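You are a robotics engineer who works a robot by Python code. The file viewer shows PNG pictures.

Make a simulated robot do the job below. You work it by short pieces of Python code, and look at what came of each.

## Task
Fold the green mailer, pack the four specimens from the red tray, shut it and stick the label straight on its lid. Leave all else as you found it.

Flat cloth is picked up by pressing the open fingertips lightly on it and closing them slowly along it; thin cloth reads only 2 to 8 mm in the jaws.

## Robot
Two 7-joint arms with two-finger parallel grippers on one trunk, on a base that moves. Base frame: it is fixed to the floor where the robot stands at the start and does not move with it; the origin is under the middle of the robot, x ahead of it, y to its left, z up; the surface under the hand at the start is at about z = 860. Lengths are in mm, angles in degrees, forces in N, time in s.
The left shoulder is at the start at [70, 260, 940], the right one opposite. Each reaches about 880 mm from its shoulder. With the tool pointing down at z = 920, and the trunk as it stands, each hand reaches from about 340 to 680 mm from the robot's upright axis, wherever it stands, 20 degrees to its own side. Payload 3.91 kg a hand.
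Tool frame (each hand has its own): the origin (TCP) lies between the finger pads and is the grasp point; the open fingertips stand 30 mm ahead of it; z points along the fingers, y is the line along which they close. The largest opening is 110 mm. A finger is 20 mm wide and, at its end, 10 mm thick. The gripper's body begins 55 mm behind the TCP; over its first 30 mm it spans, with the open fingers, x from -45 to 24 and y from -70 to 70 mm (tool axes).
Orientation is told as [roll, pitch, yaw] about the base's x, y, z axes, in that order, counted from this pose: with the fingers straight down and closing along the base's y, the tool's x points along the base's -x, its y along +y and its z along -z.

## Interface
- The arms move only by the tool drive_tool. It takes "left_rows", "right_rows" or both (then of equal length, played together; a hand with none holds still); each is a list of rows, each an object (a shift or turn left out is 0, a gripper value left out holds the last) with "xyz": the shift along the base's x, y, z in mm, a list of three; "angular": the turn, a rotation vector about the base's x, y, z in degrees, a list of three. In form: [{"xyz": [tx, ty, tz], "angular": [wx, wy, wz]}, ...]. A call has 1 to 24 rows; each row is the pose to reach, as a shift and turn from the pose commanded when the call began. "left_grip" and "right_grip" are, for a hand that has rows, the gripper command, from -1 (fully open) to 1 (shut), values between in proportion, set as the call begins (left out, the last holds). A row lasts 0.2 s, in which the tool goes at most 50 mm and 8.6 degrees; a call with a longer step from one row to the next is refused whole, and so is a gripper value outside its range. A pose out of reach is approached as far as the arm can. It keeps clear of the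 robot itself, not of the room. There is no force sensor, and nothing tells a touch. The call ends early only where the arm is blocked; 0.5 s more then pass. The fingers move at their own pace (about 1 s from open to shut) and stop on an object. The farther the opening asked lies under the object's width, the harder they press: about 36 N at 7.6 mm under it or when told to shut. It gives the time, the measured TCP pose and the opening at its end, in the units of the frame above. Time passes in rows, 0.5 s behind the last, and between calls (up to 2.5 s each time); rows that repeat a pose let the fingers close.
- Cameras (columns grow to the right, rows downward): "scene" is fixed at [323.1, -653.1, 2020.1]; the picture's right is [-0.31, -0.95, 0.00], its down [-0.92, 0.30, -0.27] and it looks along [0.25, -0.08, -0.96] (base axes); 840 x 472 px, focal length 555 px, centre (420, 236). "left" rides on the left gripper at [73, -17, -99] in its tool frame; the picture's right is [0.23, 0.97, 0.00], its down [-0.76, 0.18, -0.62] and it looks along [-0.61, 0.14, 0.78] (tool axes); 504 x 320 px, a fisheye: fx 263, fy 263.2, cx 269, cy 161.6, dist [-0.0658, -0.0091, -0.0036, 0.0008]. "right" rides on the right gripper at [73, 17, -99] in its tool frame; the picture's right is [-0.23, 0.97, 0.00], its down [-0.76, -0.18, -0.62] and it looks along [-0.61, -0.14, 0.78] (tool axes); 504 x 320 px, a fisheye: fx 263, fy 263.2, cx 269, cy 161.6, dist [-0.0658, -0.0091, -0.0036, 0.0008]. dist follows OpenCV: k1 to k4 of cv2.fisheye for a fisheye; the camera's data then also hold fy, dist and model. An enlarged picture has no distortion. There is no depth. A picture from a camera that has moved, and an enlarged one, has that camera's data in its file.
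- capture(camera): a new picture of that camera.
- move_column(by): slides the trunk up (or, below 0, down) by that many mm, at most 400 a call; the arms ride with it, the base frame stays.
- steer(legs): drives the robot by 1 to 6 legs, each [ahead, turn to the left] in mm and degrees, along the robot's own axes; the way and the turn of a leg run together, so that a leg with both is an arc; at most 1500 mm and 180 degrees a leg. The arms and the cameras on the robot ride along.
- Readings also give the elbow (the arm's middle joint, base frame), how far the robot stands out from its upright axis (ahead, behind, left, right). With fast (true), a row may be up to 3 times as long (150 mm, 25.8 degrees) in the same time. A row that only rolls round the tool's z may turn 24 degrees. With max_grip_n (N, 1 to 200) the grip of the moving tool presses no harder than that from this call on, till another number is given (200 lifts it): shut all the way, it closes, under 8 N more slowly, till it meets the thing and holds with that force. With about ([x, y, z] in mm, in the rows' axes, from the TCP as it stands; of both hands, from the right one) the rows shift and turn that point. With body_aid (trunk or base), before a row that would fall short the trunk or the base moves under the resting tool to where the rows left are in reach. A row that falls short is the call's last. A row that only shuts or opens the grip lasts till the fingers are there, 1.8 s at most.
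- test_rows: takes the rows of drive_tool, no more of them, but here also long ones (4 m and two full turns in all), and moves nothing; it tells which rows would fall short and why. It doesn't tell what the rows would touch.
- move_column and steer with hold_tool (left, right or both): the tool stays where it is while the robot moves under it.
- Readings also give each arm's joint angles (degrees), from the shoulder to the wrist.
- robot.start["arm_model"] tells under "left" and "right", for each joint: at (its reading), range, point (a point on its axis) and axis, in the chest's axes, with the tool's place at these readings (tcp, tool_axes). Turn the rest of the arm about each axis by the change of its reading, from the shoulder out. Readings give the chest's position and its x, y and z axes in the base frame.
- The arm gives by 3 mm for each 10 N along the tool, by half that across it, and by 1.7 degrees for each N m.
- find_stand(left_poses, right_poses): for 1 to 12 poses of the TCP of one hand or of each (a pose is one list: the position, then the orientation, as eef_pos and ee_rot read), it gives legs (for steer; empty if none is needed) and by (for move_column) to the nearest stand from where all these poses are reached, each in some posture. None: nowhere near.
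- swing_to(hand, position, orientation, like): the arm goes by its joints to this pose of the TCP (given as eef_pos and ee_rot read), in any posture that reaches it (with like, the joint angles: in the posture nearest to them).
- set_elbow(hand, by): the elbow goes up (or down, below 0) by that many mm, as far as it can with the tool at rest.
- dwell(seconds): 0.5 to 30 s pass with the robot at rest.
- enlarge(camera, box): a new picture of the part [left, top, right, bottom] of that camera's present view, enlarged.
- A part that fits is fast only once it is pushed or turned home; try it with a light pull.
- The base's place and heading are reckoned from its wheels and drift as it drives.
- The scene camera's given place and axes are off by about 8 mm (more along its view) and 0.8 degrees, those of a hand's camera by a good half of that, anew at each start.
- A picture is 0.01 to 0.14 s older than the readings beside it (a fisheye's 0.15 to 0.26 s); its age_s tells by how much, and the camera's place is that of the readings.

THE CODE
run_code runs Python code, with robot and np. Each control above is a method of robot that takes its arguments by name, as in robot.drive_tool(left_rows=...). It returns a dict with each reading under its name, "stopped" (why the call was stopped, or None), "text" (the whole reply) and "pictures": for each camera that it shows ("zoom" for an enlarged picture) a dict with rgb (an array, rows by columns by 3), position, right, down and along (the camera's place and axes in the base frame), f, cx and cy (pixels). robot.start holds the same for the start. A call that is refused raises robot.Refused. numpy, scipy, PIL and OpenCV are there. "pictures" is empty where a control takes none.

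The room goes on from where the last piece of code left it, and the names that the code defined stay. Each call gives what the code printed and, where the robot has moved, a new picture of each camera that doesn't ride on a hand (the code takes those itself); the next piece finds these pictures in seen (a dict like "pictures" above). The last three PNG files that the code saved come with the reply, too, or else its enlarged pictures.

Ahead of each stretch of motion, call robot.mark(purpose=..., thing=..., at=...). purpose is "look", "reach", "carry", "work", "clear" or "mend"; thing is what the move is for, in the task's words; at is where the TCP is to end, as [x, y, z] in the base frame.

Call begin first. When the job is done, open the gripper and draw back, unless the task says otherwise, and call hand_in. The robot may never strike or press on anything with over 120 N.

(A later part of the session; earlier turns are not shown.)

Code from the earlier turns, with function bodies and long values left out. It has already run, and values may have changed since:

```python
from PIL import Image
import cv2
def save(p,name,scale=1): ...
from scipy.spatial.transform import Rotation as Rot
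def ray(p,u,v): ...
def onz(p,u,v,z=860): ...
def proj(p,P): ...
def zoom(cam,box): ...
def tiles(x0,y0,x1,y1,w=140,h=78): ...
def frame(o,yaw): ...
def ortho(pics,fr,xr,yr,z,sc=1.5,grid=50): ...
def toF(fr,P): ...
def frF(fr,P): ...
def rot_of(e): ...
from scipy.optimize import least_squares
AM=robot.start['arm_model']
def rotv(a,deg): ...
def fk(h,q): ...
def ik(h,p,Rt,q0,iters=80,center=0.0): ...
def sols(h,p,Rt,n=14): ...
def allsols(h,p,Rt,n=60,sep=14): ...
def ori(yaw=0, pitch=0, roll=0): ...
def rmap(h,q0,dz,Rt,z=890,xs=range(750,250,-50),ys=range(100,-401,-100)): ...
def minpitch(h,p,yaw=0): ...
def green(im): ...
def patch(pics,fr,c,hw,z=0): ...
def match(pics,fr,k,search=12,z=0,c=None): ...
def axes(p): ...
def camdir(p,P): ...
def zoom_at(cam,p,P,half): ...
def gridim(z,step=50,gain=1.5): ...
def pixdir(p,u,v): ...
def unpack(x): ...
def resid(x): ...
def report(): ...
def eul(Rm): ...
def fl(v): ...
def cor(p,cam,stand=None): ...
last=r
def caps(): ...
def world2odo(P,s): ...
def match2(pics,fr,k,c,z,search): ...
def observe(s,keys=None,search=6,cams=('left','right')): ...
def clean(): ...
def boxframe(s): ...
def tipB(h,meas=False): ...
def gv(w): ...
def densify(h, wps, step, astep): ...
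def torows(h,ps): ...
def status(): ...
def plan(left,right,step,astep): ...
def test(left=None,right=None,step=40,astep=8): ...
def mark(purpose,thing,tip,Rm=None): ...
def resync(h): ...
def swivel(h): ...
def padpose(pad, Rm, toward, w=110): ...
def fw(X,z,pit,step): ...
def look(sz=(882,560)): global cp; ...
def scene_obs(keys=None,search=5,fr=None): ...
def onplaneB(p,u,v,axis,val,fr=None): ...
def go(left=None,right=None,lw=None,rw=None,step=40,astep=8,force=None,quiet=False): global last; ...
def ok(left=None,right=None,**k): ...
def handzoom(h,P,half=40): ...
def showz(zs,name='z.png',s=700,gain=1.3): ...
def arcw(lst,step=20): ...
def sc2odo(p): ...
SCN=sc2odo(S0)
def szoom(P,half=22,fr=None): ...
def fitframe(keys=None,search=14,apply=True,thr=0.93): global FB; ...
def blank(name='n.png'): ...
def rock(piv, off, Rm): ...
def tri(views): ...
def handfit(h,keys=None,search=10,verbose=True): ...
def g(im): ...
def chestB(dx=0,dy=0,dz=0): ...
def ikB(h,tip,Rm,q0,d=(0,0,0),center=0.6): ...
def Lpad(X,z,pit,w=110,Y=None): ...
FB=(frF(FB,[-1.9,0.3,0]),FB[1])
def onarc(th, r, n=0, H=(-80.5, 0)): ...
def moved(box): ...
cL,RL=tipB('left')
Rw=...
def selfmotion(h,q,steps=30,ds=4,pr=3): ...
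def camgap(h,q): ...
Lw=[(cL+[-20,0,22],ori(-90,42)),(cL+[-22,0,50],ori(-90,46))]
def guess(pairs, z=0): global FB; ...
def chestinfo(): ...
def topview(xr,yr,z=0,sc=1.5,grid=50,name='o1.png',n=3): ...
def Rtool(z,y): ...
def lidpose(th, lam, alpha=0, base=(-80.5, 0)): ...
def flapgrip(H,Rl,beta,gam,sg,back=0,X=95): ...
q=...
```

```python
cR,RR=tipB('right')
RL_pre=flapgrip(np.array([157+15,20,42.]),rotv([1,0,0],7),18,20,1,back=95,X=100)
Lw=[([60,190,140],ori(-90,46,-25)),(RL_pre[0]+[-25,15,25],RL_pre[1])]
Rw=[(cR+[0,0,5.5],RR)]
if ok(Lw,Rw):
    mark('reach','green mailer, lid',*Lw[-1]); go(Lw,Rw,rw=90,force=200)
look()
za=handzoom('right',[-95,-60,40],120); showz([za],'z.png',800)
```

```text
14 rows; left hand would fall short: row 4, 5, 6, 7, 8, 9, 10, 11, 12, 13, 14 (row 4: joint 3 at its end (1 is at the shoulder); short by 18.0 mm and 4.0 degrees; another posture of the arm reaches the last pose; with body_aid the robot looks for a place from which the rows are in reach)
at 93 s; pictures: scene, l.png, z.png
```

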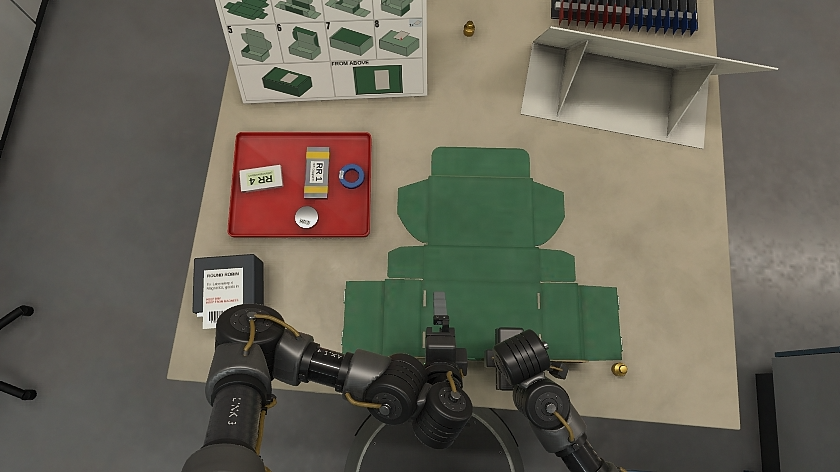

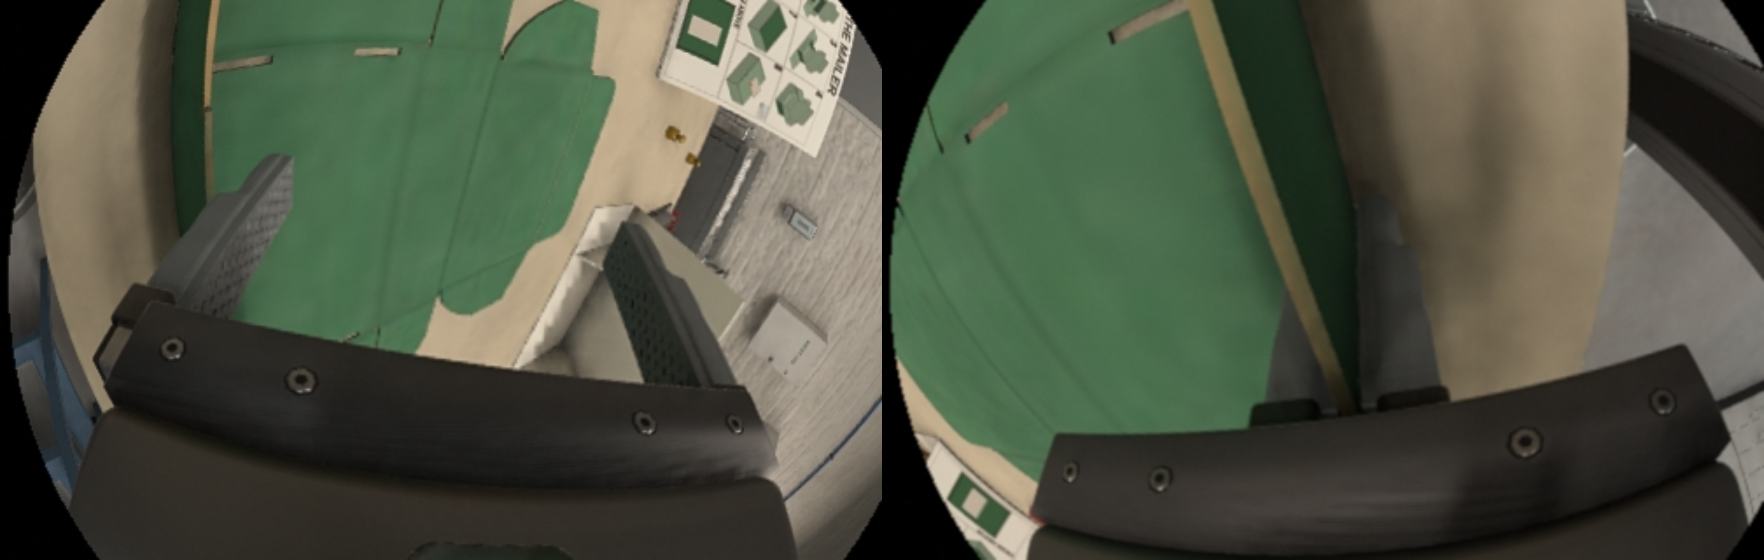

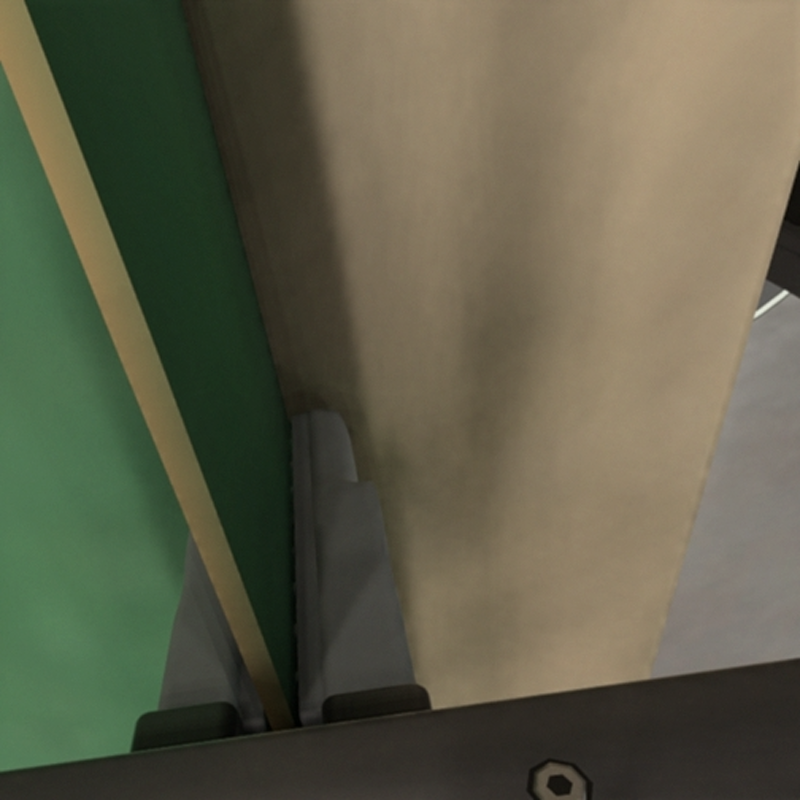

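```python
def fkB(h,q):
    o,A=chestB(); P,Rm,pts,axs=fk(h,q); Rw=A@Rm
    return toF(FB,o+A@P+30*Rw[:,2]),FB[1].T@Rw,toF(FB,o+pts@A.T)
def jpath(h,qs,goal=None,dq=9,show=True):
    # waypoints along joint-space segments, blended to start at the commanded pose and end at goal
    q0=np.array(last[h+'_joint angles'],float); Q=[q0]
    for q in qs:
        a=Q[-1]; n=max(1,int(np.ceil(np.abs(q-a).max()/dq))); Q+=[a+(q-a)*i/n for i in range(1,n+1)]
    F=[fkB(h,q) for q in Q]; c0,R0_=tipB(h); e0=c0-F[0][0]; e1=goal[0]-F[-1][0] if goal else np.zeros(3)
    out=[(F[i][0]+e0*(1-i/(len(F)-1))+e1*i/(len(F)-1),F[i][1]) for i in range(1,len(F))]
    if goal: out[-1]=(np.array(goal[0],float),goal[1])
    if show:
        for (p,Rm),f,q in list(zip(out,F[1:],Q[1:]))[::2]: print('  tip',p.round(),'z',Rm[:,2].round(2),'y',Rm[:,1].round(2),'wrist',f[2][5].round(),'elb',f[2][3].round(),'cam',round(camgap(h,q)))
    return out
G1=(RL_pre[0]+[-25,15,25],RL_pre[1])
qg,e,mg,_=ikB('left',*G1,np.array([38,26,-60,65,-23,20,-66.])); print(qg.round(),e)
Lw=jpath('left',[qg],G1,dq=14); test(Lw,Rw)
```

```text
[ 46.  42. -62.  68. -36.  27. -63.] 0.0011969469294948745
  tip [ 17.  87. 109.] z [ 0.69 -0.08 -0.72] y [ 0.71 -0.13  0.69] wrist [-133.  102.  269.] elb [-78. 405. 290.] cam 85
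  tip [81. 84. 72.] z [ 0.6  -0.25 -0.76] y [ 0.66 -0.38  0.64] wrist [-50. 137. 240.] elb [-78. 437. 302.] cam 114
  tip [135. 108.  53.] z [ 0.49 -0.42 -0.76] y [ 0.53 -0.55  0.64] wrist [ 28. 199. 222.] elb [-81. 469. 316.] cam 146
  tip [178. 153.  61.] z [ 0.39 -0.6  -0.7 ] y [ 0.34 -0.61  0.71] wrist [ 93. 283. 215.] elb [-87. 499. 332.] cam 171
  tip [207. 215. 100.] z [ 0.32 -0.77 -0.55] y [ 0.12 -0.54  0.83] wrist [137. 384. 221.] elb [-94. 529. 349.] cam 184
20 rows; every row is in reach
at 93 s; pictures: scene
```

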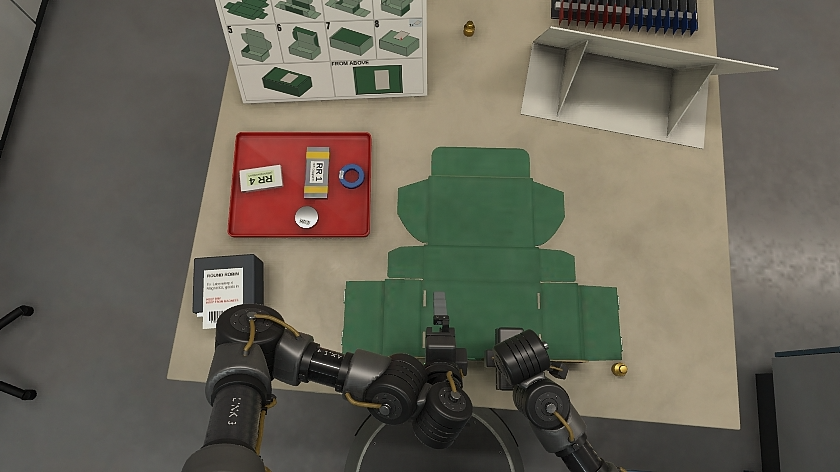

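```python
def bump(wps,dz):
    n=len(wps); return [(w[0]+np.array([0,0,dz*np.sin(np.pi*(i+1)/n)]),)+tuple(w[1:]) for i,w in enumerate(wps)]
Lw=bump(jpath('left',[qg],G1,dq=9,show=False),35)
if ok(Lw,Rw,step=48,astep=8.5):
    mark('reach','green mailer, lid',*Lw[-1]); go(Lw,Rw,lw=80,rw=90,force=200,step=48,astep=8.5)
look()
za=handzoom('right',[-95,-60,40],120); showz([za],'z.png',800)
```

```text
16 rows; every row is in reach
left tip cmd [217.6 252.  133.1] meas-cmd [-0.2  0.   2.7] rot [ 0.1 -0.3  0.2] w 80.2 q [ 44  41 -55  67 -41  25 -67]
right tip cmd [-77.7 -38.8   3.7] meas-cmd [-1.   0.6  1.3] rot [-0.2 -0.1  0. ] w 90.3 q [   0    4  -38  107    9 -104  -64]
at 97 s; pictures: scene, l.png, z.png
```

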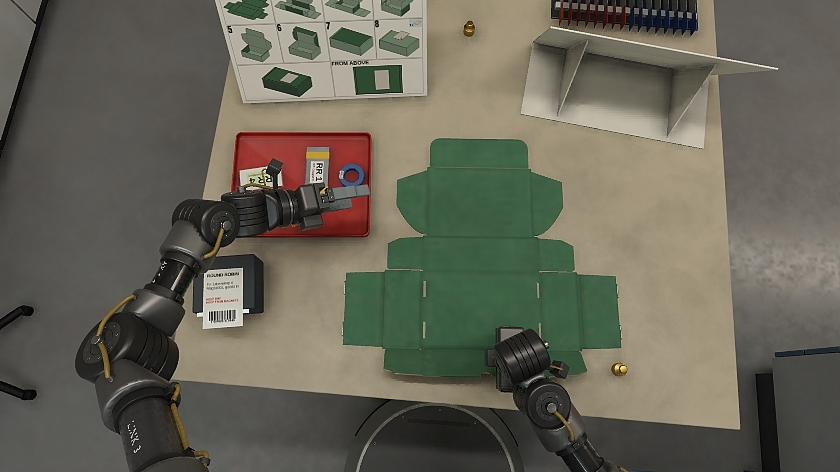

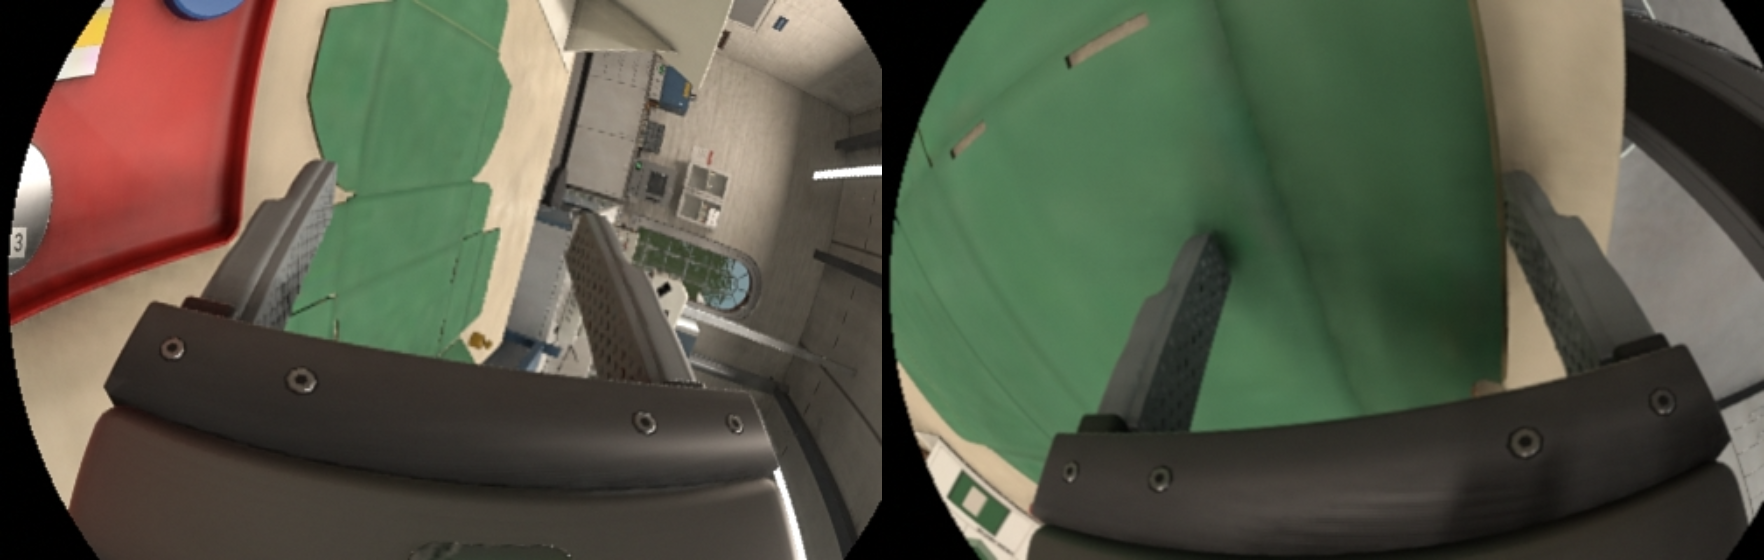

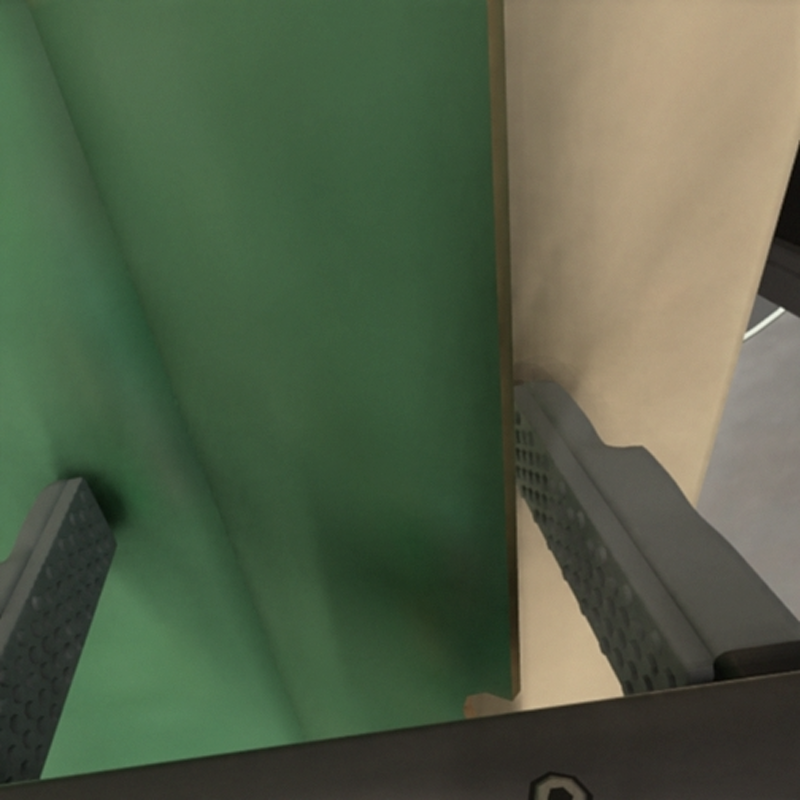

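```python
FB=(frF(FB,[20,0,0]),FB[1]); fitframe(['s1','s2','s3','il_b','il_f','ir_b','ir_f','tl','tr','ebr','ebl','dl','dr','gl','gr','kl','kr']); status()
# ---- model of the blank, for overlays
def mir(P): return [(x,-y) for x,y in P]
POLY={'floor':[(-80.5,125),(80,125),(80,-125),(-80.5,-125)],
'front':[(-80.5,123),(-158,123),(-158,11),(-147,0),(-158,-11),(-158,-123),(-80.5,-123)],
'back':[(80,123),(157,123),(157,-123),(80,-123)],
'lid':[(157,116),(314.5,116),(314.5,-116),(157,-116)],
'tuck':[(314.5,111),(368,111),(380,105),(385.5,90),(385.5,-90),(380,-105),(368,-111),(314.5,-111)],
'efL':[(-83.5,123),(-83.5,195),(-87.5,199),(-140,199),(-152,174),(-156,123)],
'ebL':[(83,123),(83,195),(87,199),(139,199),(151,174),(155,123)],
'dL':[(160,116),(161.5,127),(167,138),(176,149),(189,160),(205,171),(225.5,183),(284,183),(308,116)],
'oL':[(-81.7,125),(-81.7,203.5),(81.7,203.5),(81.7,125)],
'bL':[(-78,203.5),(-78,209.5),(78,209.5),(78,203.5)],
'iL':[(-78,209.5),(-75,284.5),(-58,284.5),(-56,287),(-29,287),(-27,284.5),(27,284.5),(29,287),(56,287),(58,284.5),(75,284.5),(78,209.5)]}
for k in ('efL','ebL','dL','oL','bL','iL'): POLY[k[:-1]+'R']=mir(POLY[k])
HINGE={'front':('floor',(-80.5,0),(0,1,0)),'back':('floor',(80,0),(0,-1,0)),'lid':('back',(157,0),(0,-1,0)),'tuck':('lid',(314.5,0),(0,-1,0))}
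for s,sg in (('L',1),('R',-1)):
    for k,par,y in (('ef','front',123),('eb','back',123),('d','lid',116),('o','floor',125),('b','o'+s,203.5),('i','b'+s,209.5)): HINGE[k+s]=(par,(0,sg*y),(sg,0,0))
ANG={k:0. for k in HINGE}; HZ=-1.3
def pose(k,A=None):
    A=A or ANG
    if k=='floor': return np.eye(3),np.zeros(3)
    par,p,ax=HINGE[k]; Rp,tp=pose(par,A); Rk=rotv(ax,A[k]); p=np.array([*p,HZ])
    return Rp@Rk,Rp@(p-Rk@p)+tp
def pt3(k,xy,A=None,z=0): Rk,t=pose(k,A); return Rk@np.array([xy[0],xy[1],z])+t
def overlay(z,A=None,keys=None,gain=1.3,s=None):
    im=np.clip(z['rgb']*gain,0,255).astype(np.uint8).copy(); f=1 if s is None else s/im.shape[0]
    if s: im=cv2.resize(im,None,fx=f,fy=f,interpolation=cv2.INTER_CUBIC)
    for k in keys or POLY:
        P=np.array([pt3(k,xy,A) for xy in POLY[k]]); P=np.vstack([np.linspace(a,b,8) for a,b in zip(P,np.roll(P,-1,0))])
        Pw=frF(FB,P); vis=(Pw-z['position'])@z['along']>15; uv=(proj(z,Pw)*f-0.5)
        for a,b,va,vb in zip(uv,uv[1:],vis,vis[1:]):
            if va and vb and np.abs(a).max()<5000 and np.abs(b).max()<5000: cv2.line(im,tuple((a*16).astype(int)),tuple((b*16).astype(int)),(255,0,255),1,cv2.LINE_AA,4)
    return im
def solveang(z,k,xy,uv,var=None,rng=(-20,200)):
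    var=var or k; best=None
    for a in np.arange(*rng,0.25):
        A=dict(ANG); A[var]=a; e=np.linalg.norm(proj(z,frF(FB,pt3(k,xy,A)))-uv)
        if best is None or e<best[1]: best=(a,e)
    return best
ANG['front']=42
zs=szoom([-110,120,30],45); Image.fromarray(np.hstack([overlay(zs,s=600),overlay(za,s=600)])).save('z.png')
```

```text
shift [1.  0.2] turn 0.53 ['s1', 's2', 's3', 'il_b', 'il_f', 'ir_b', 'ir_f', 'tl', 'tr', 'ebr', 'ebl', 'dl', 'dr', 'gl', 'gr', 'kl', 'kr'] res 0.27
left tip cmd [198.9 250.  133.1] meas-cmd [-0.2  0.   2.7] rot [ 0.1 -0.3  0.2] w 80.2 q [ 44  41 -55  67 -41  25 -67]
right tip cmd [-99.1 -38.1   3.7] meas-cmd [-0.9  0.6  1.3] rot [-0.2 -0.1  0. ] w 90.3 q [   0    4  -38  107    9 -104  -64]
at 97 s; pictures: z.png
```

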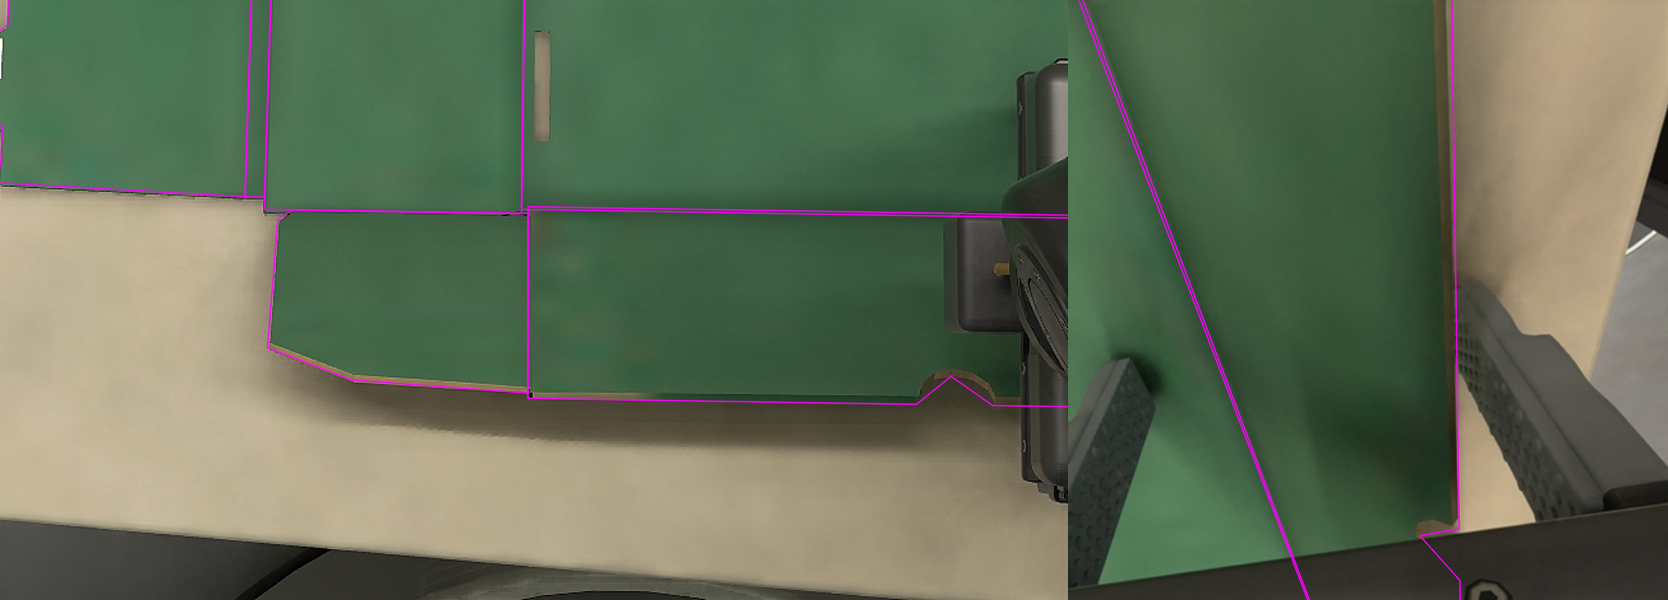

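```python
ANG['front']=43.5
def Rfront(pit,r=24,Y=-38,shift=(0,0,0),roll=0,piv=(0,-204,0)):
    t=np.radians(pit); p=np.array([-81.5-r*np.sin(t),Y,r*np.cos(t)-1.3]); Rm=ori(90,pit); Rr=rotv([1,0,0],roll); piv=np.array(piv,float)
    return Rr@(p-piv)+piv+shift,Rr@Rm
Rw=[([-96,-38,16],ori(90,10)),Rfront(22)]
if ok(None,Rw):
    mark('reach','green mailer, front wall',*Rw[-1]); go(None,Rw,rw=84,quiet=True); go(None,[Rfront(22)],rw=0,force=200)
fitframe(['s1','s2','s3','il_b','il_f','ir_b','ir_f','tl','tr','ebr','ebl','dl','dr','gl','gr','kl','kr']); status()
ANG['front']=68
za=handzoom('right',[-90,-60,30],120); zs=szoom([-90,120,30],45); Image.fromarray(np.hstack([overlay(zs,s=600),overlay(za,s=600)])).save('z.png')
```

```text
4 rows; every row is in reach
left tip cmd [198.9 250.  133.1] meas-cmd [-1.4 -0.2  1.1] rot [ 0.1 -0.2  0.3] w 80.2 q [ 44  40 -56  67 -41  25 -67]
right tip cmd [-90.5 -38.   21. ] meas-cmd [2.1 3.5 8.7] rot [-0.  -1.3 -0.2] w 2.8 q [ 16  24 -73 117   5 -90 -23]
shift [4.4 0.9] turn -0.43 ['s1', 's2', 's3', 'il_b', 'il_f', 'ir_b', 'ir_f', 'tl', 'tr', 'ebr', 'ebl', 'dl', 'dr', 'gl', 'gr', 'kl', 'kr'] res 0.22
left tip cmd [192.7 250.5 133.1] meas-cmd [-1.4 -0.2  1.1] rot [ 0.1 -0.2  0.3] w 80.2 q [ 44  40 -56  67 -41  25 -67]
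right tip cmd [-94.6 -39.7  21. ] meas-cmd [2.  3.5 8.7] rot [ 0.  -1.3 -0.2] w 2.8 q [ 16  24 -73 117   5 -90 -23]
at 100 s; pictures: scene, z.png
```

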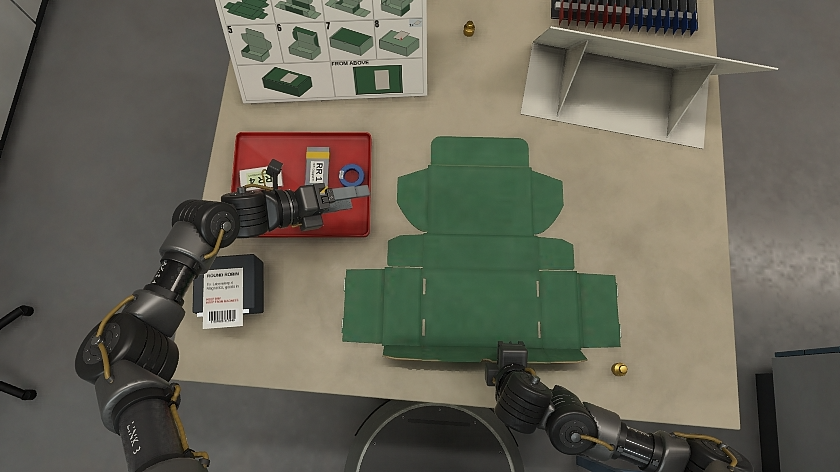

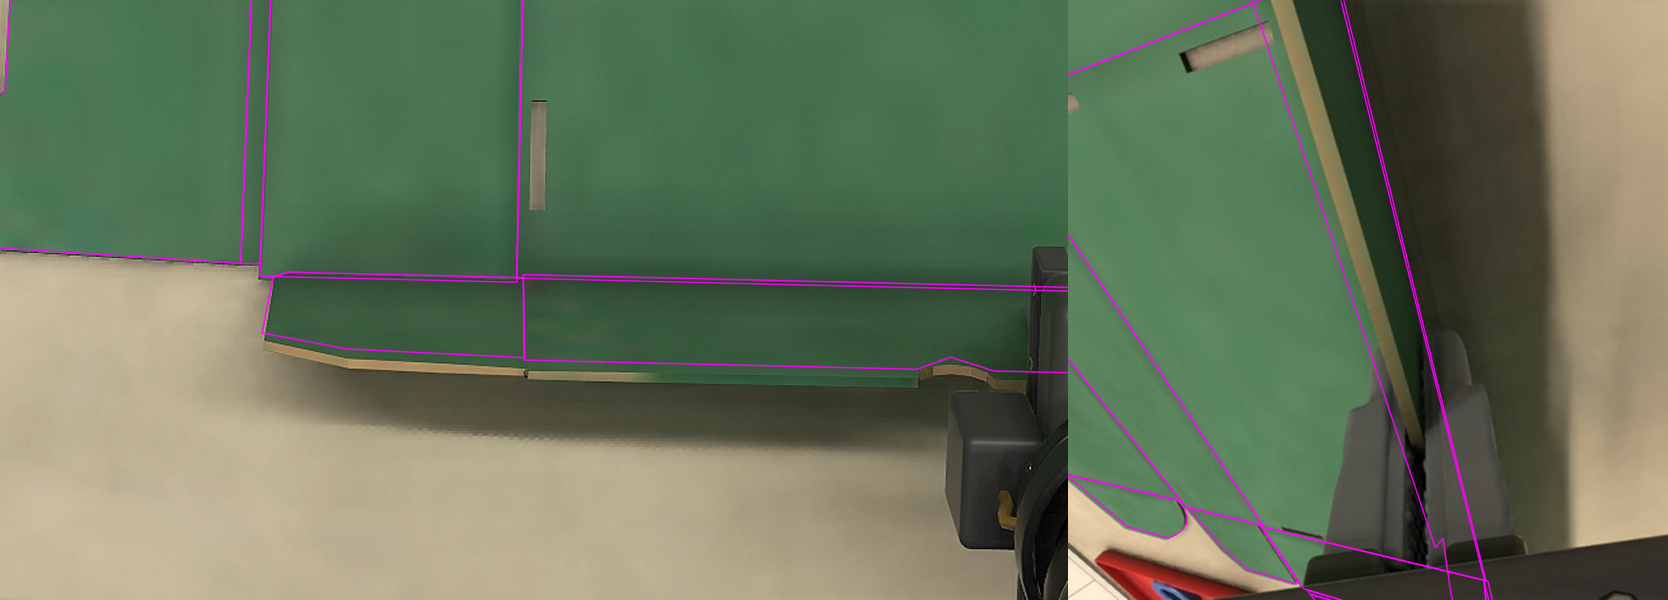

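```python
ANG['front']=65
cR,RR=tipB('right'); R_HOLD=(cR+[1,1.5,6.5],RR)
def rolled(pose_,rho,piv=(0,-204,-2.5)):
    Rr=rotv([1,0,0],rho); piv=np.array(piv,float); return Rr@(np.array(pose_[0],float)-piv)+piv,Rr@pose_[1]
BETA,GAM,GX=18,20,98
def Lflap(th,lam,alpha=0,back=0): return flapgrip(*lidpose(th,lam,alpha),BETA,GAM,1,back=back,X=GX)
Rw=[R_HOLD+(4,),rolled(R_HOLD,8)+(7,)]
Lw=[rolled(Lflap(0,0,back=62),8)+(16,)]
test(Lw+[rolled(Lflap(0,0),8)]+[Lflap(*a) for a in ((25,20),(60,50),(90,75),(120,90),(140,100))],Rw)
mark('reach','green mailer, lid',*Lw[-1][:2]); go(Lw,Rw)
look()
```

```text
23 rows; every row is in reach
left tip cmd [235.8 185.8  83.5] meas-cmd [-0.1  0.1  1.4] rot [-0.1 -0.1  0.4] w 80.2 q [ 50  26 -64  44 -38  30 -72]
right tip cmd [-93.6 -43.9  50.2] meas-cmd [-1.2 -0.6  0.3] rot [-0.4 -0.2  0.1] w 2.4 q [  0  20 -51 122   8 -86 -45]
at 102 s; pictures: scene, l.png
```

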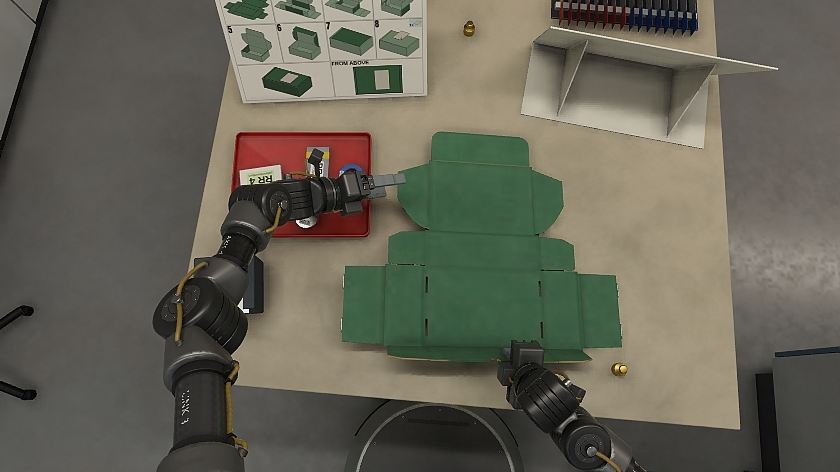

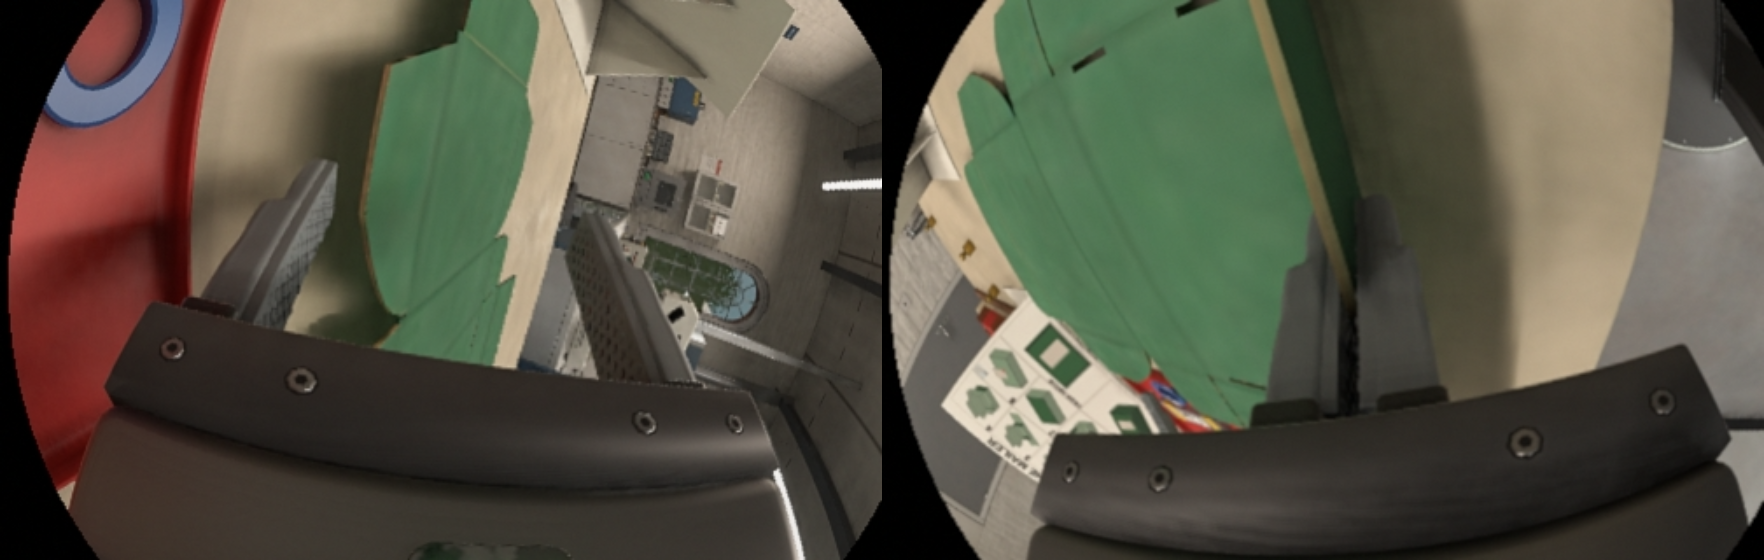

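```python
FB_flat=FB
Rr=rotv([1,0,0],8); piv=np.array([0,-204,-2.5]); FB=(frF(FB_flat,piv-Rr@piv),FB_flat[1]@Rr)
zl=handzoom('left',[250,160,0],70); zs=szoom([270,150,0],40)
Image.fromarray(np.hstack([overlay(zs,s=700),overlay(zl,s=700)])).save('z.png')
FB=FB_flat
```

```text
at 102 s; pictures: z.png
```

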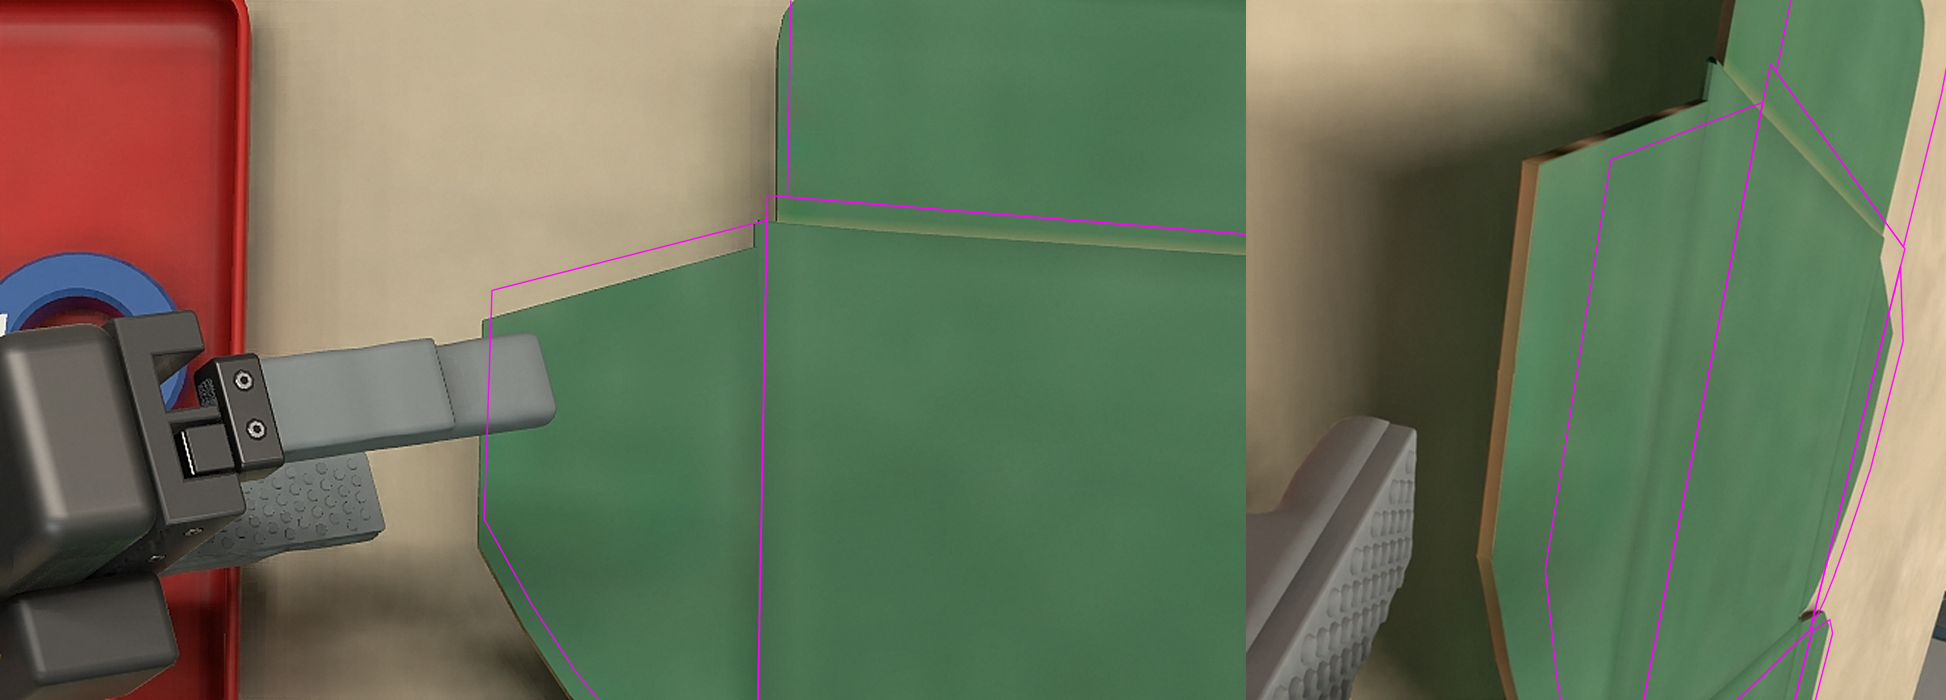

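```python
ks,kl=472/700,504/700
for xy,a,b in (((284,183),(483,321),(295,161)),((225.5,183),(478,545),(246,560)),((308,116),(755,247),(461,100))):
    P=tri([(zs,a[0]*ks,a[1]*ks),(zl,b[0]*kl,b[1]*kl)]); M=rolled((np.array([*xy,0.]),np.eye(3)),8)[0]; print(xy,P.round(1),(P-M).round(1))
d=np.array([-2.5,1.5,-8])
g=rolled(Lflap(0,0),8); g=(g[0]+d,g[1]); g0=rolled(Lflap(0,0,back=50),8)
Lw=[(g0[0]+d,g0[1],12),g+(18,)]
mark('reach','green mailer, lid',*g); go(Lw,quiet=True); go([g],lw=0,force=200)
look()
```

```text
(284, 183) [281.1 181.1  43.7] [ -2.9   2.2 -10.1]
(225.5, 183) [223.5 180.   44.1] [-2.   1.2 -9.8]
(308, 116) [305.9 115.1  33.9] [ -2.1   2.6 -10.6]
left tip cmd [252.5 135.2  47.8] meas-cmd [-0.1 -0.1  1.1] rot [-0.3  0.1  0.4] w 1.9 q [ 54  10 -78  16 -28  45 -68]
right tip cmd [-93.6 -43.9  50.2] meas-cmd [-1.5 -0.2  0.3] rot [-0.2 -0.  -0.2] w 2.4 q [  0  20 -51 122   9 -86 -45]
at 105 s; pictures: scene, l.png
```

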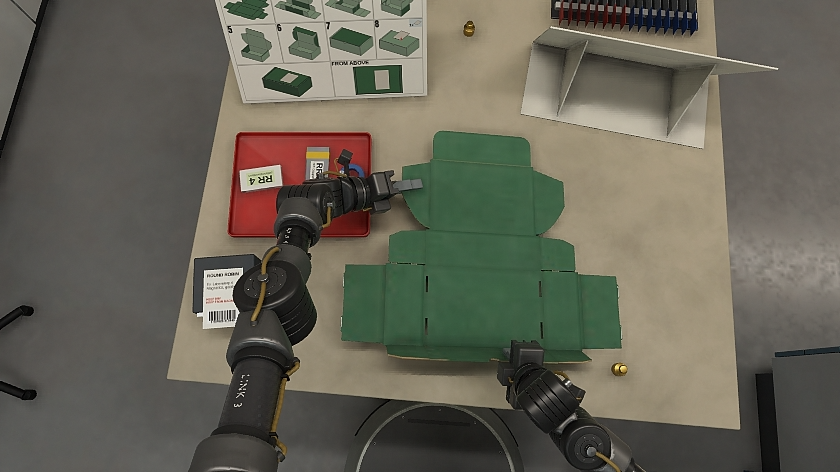

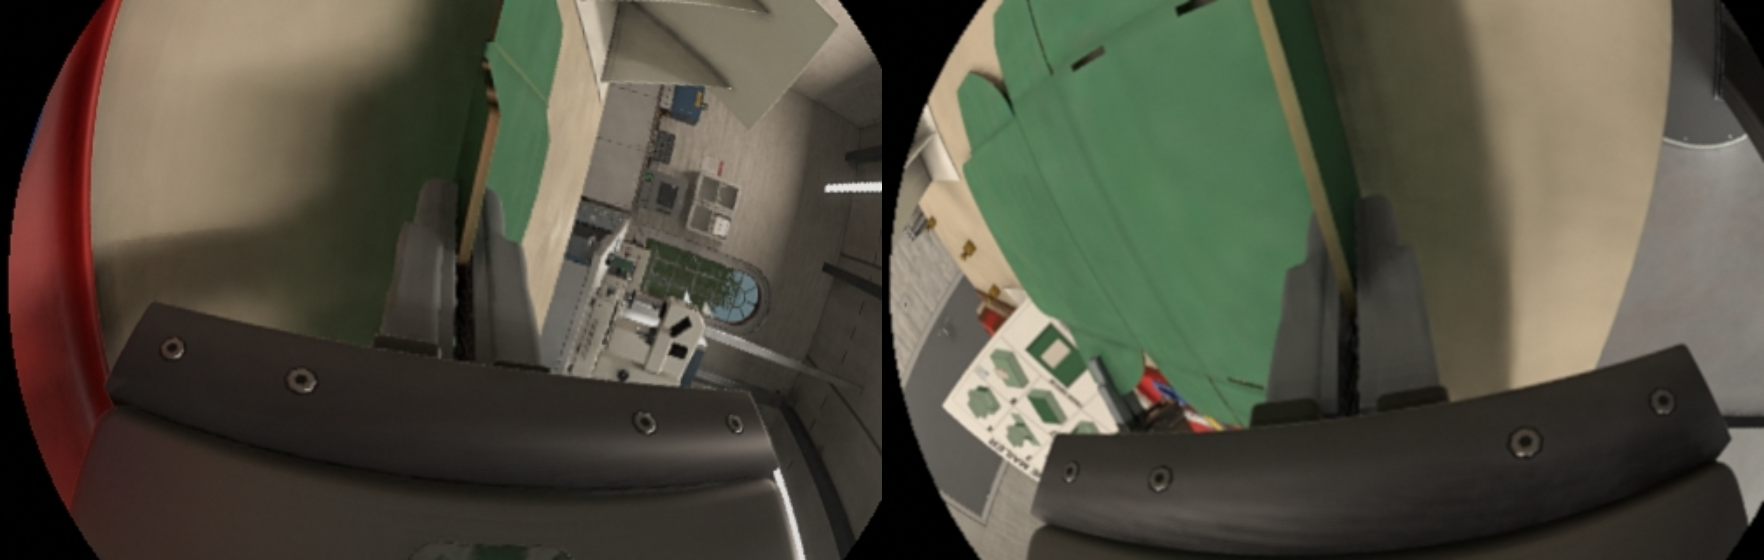

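```python
FB=(frF(FB_flat,piv-Rr@piv+d),FB_flat[1]@Rr); ANG['dL']=20
zl=handzoom('left',[280,140,0],70); zs=szoom([270,0,0],75)
Image.fromarray(np.hstack([overlay(zs,s=700),overlay(zl,s=700)])).save('z.png')
FB=FB_flat
```

```text
at 105 s; pictures: z.png
```

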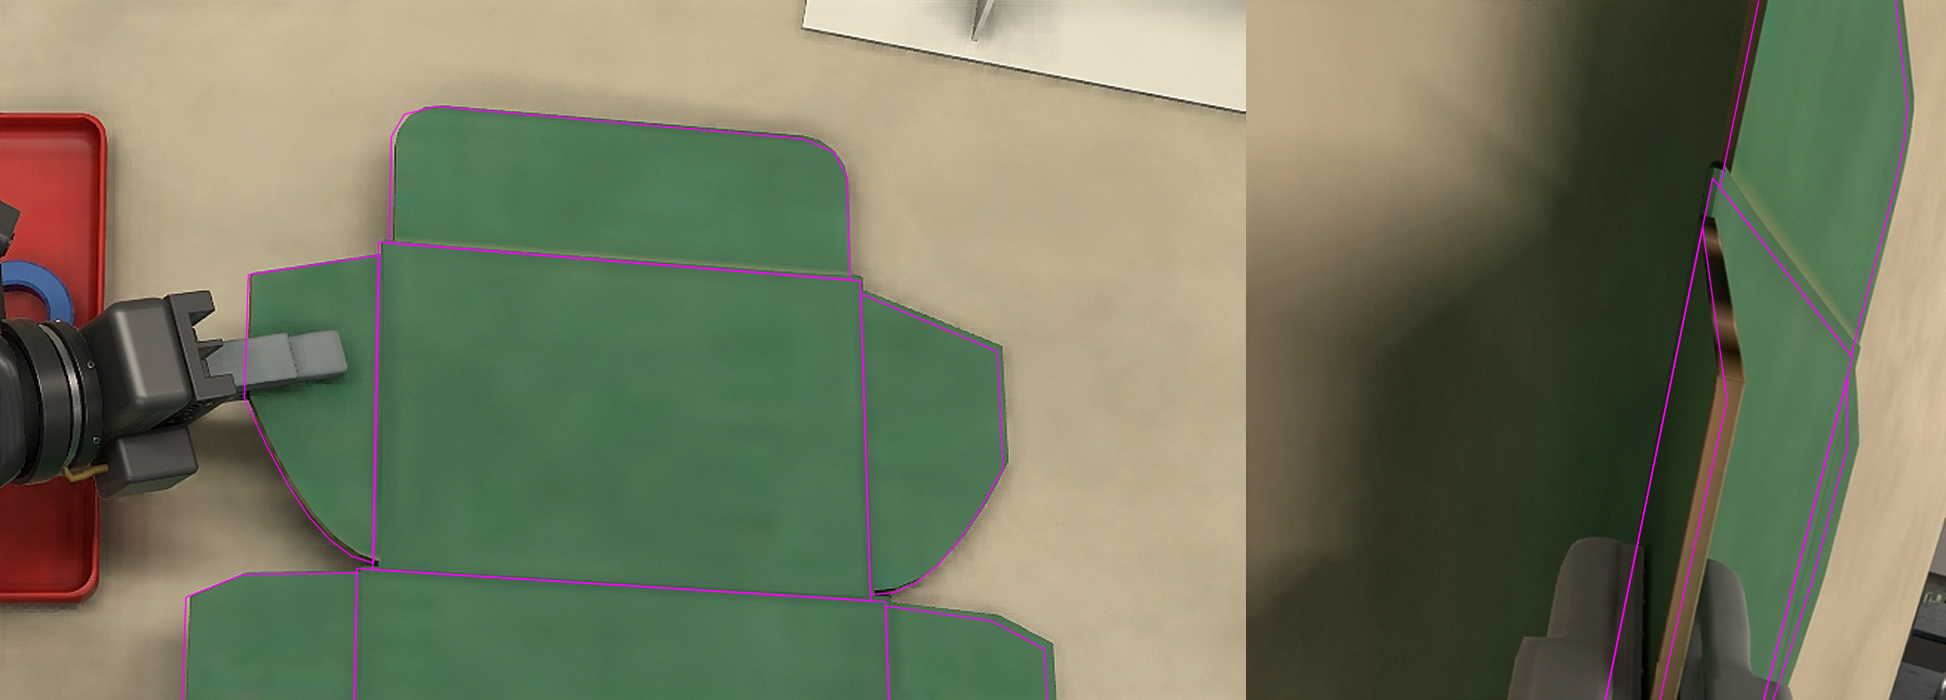

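```python
OFF=np.array([-1.5,0,0.5])
def LF(th,lam,alpha=0): g=Lflap(th,lam,alpha); return (g[0]+OFF,g[1])
seq=[(12,17),(24,26),(40,38),(55,51),(70,64),(85,76),(100,87),(113,97),(126,106),(138,115)]
q=np.array(last['left_joint angles'])
for a in seq:
    q,e,mg,pts=ikB('left',*LF(*a),q,center=0); f=fkB('left',q); print(a,q.round(),round(e,1),'tip',f[0].round(),'J6',f[2][5].round(),'J5',f[2][4].round(),'elb',f[2][3].round())
Lw=[LF(*a) for a in seq]
Rw=[rolled(R_HOLD,4),R_HOLD]
test(Lw,Rw,astep=8.5)
```

```text
(12, 17) [ 48.   8. -81.  10.  -2.  59. -65.] 0.3 tip [245. 139.  53.] J6 [159. 335. 102.] J5 [102. 342. 154.] elb [-74. 329. 308.]
(24, 26) [  50.    9.  -49.    9.  -48.   50. -121.] 0.2 tip [233. 139.  82.] J6 [141. 335. 117.] J5 [123. 372. 183.] elb [-58. 346. 329.]
(40, 38) [  48.   10.   -5.    2.  -74.   21. -167.] 9.2 tip [214. 137. 123.] J6 [117. 334. 136.] J5 [ 99. 405. 163.] elb [-59. 370. 332.]
(55, 51) [ 170.    7.  -21.    2.  -79.    2. -172.] 1190.8 tip [-162.  121. 1229.] J6 [-232.  322. 1175.] J5 [-259.  392. 1156.] elb [-322.  357.  933.]
(70, 64) [ 170.   48.  -12.    2.  -77.  -10. -172.] 1191.6 tip [-145.  638. 1188.] J6 [-251.  737. 1023.] J5 [-277.  774.  959.] elb [-333.  599.  815.]
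(85, 76) [ 170.   24.   38.    2.  -84.    7. -172.] 1266.1 tip [-447.  401. 1254.] J6 [-302.  525. 1145.] J5 [-259.  575. 1104.] elb [-318.  494.  893.]
(100, 87) [ 170.  -23.   -1.    2.  -84.   17. -172.] 1067.0 tip [-365. -194. 1037.] J6 [-287.    4. 1090.] J5 [-282.   78. 1113.] elb [-337.  171.  906.]
(113, 97) [ 170.   -9.  -59.    2.  -83.    8. -172.] 1023.4 tip [ -42.   18. 1116.] J6 [-202.  167. 1143.] J5 [-265.  211. 1151.] elb [-316.  232.  924.]
(126, 106) [ 170.   60.   27.    2.  -84.  -11. -172.] 1195.6 tip [-346.  747. 1124.] J6 [-316.  827.  921.] J5 [-291.  852.  852.] elb [-342.  657.  734.]
(138, 115) [ 170.  -16.   21.    2.  -84.   18. -172.] 1127.3 tip [-456.  -79. 1128.] J6 [-306.   82. 1131.] J5 [-273.  152. 1138.] elb [-329.  226.  924.]
21 rows; every row is in reach
at 105 s; pictures: scene
```

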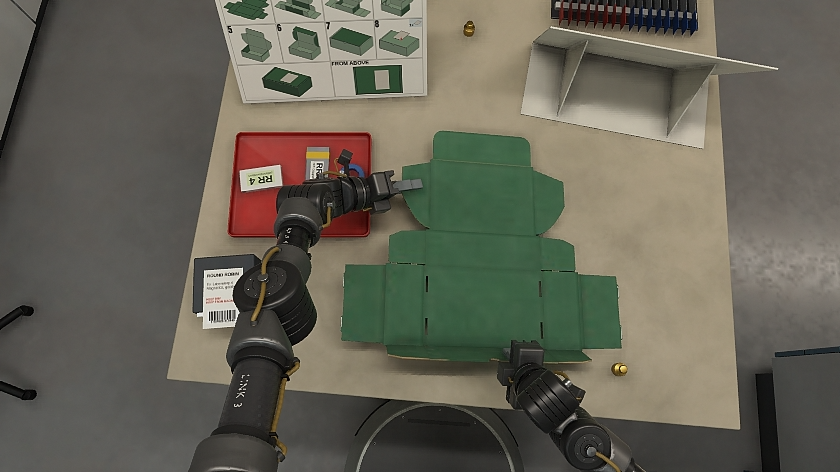

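```python
def ik(h,p,Rt,q0,iters=80,center=0.0):
    lim=np.array(AM[h]['range'],float); q0=np.clip(np.array(q0,float),lim[:,0]+.01,lim[:,1]-.01); mid=lim.mean(1); half=(lim[:,1]-lim[:,0])/2
    def res(q,w):
        P,Rm,pts,axs=fk(h,q)
        return np.r_[P-p,Rot.from_matrix(Rm@Rt.T).as_rotvec()*200,w*(q-q0)*0.02,w*center*((q-mid)/half)**4*1.5]
    q=least_squares(res,q0,bounds=(lim[:,0],lim[:,1]),args=(1,),max_nfev=30).x
    P,Rm,pts,axs=fk(h,q); e=np.linalg.norm(res(q,0))
    return q,e,np.minimum(q-lim[:,0],lim[:,1]-q).min(),pts
def trace(h,wps,every=1):
    q=np.array(last[h+'_joint angles'],float)
    for i,w in enumerate(wps):
        q,e,mg,pts=ikB(h,w[0],w[1],q,center=0.3); f=fkB(h,q)
        if i%every==0 or i==len(wps)-1: print(i,q.round().astype(int),round(e,1),'tip',f[0].round(),'J6',f[2][5].round(),'J5',f[2][4].round(),'elb',f[2][3].round(),'cam',round(camgap(h,q)))
seq=[(6,7,7.3),(14,15,6.2),(24,23,4.8),(35,31,3.2),(46,39,1.6),(56,47,0),(65,55,0),(74,63,0),(83,71,0),(92,79,0),(102,87,0),(112,95,0),(122,102,0),(131,109,0),(138,115,0)]
Lw=[(rolled(LF(a,b),r)[0]+d*r/8,rolled(LF(a,b),r)[1]) for a,b,r in seq]
Rw=[rolled(R_HOLD,r) for a,b,r in seq]
trace('left',Lw); test(Lw,Rw,astep=8.55)
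```

```text
0 [ 51  17 -72  34 -26  36 -72] 0.0 tip [249. 133.  65.] J6 [173. 320. 152.] J5 [133. 350. 211.] elb [-63. 392. 331.] cam 182
1 [ 48  21 -70  44 -21  33 -76] 0.0 tip [244. 132.  83.] J6 [160. 322. 155.] J5 [116. 358. 208.] elb [-79. 420. 322.] cam 181
2 [ 45  25 -68  52 -16  31 -81] 0.0 tip [234. 132. 101.] J6 [144. 324. 157.] J5 [ 96. 364. 204.] elb [-96. 441. 313.] cam 180
3 [ 41  27 -67  59 -11  31 -86] 0.0 tip [220. 133. 118.] J6 [125. 328. 155.] J5 [ 75. 370. 196.] elb [-113.  459.  304.] cam 179
4 [ 38  30 -66  64  -6  33 -91] 0.0 tip [202. 135. 132.] J6 [105. 331. 150.] J5 [ 51. 375. 186.] elb [-131.  473.  295.] cam 177
5 [ 35  31 -65  67   0  35 -96] 0.0 tip [182. 139. 142.] J6 [ 84. 335. 141.] J5 [ 28. 378. 173.] elb [-149.  482.  286.] cam 174
6 [  32   33  -66   72    4   36 -103] 0.0 tip [161. 139. 155.] J6 [ 63. 335. 141.] J5 [  5. 379. 168.] elb [-164.  494.  282.] cam 172
7 [  30   34  -67   76    8   37 -109] 0.0 tip [137. 139. 166.] J6 [ 42. 335. 137.] J5 [-16. 380. 162.] elb [-178.  503.  279.] cam 169
8 [  28   35  -68   78   13   39 -116] 0.0 tip [112. 139. 172.] J6 [ 22. 335. 131.] J5 [-37. 380. 154.] elb [-190.  509.  275.] cam 166
9 [  26   36  -70   80   17   43 -123] 0.0 tip [ 86. 139. 175.] J6 [  3. 335. 122.] J5 [-57. 379. 143.] elb [-200.  513.  272.] cam 161
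10 [  24   36  -72   80   21   47 -130] 0.0 tip [ 59. 139. 174.] J6 [-16. 335. 110.] J5 [-76. 379. 131.] elb [-209.  515.  268.] cam 155
11 [  23   36  -74   79   25   51 -137] 0.0 tip [ 33. 139. 169.] J6 [-32. 335.  95.] J5 [-94. 377. 116.] elb [-216.  513.  263.] cam 149
12 [  22   35  -77   77   28   56 -142] 0.0 tip [  9. 139. 160.] J6 [-47. 335.  79.] J5 [-109.  375.  101.] elb [-221.  508.  258.] cam 142
13 [  22   34  -79   74   32   61 -147] 0.0 tip [-12. 139. 149.] J6 [-57. 335.  61.] J5 [-121.  373.   84.] elb [-225.  500.  251.] cam 135
14 [  21   32  -81   70   36   65 -150] 0.0 tip [-28. 139. 137.] J6 [-64. 335.  45.] J5 [-129.  370.   68.] elb [-227.  489.  244.] cam 129
15 rows; every row is in reach
at 105 s; pictures: scene
```

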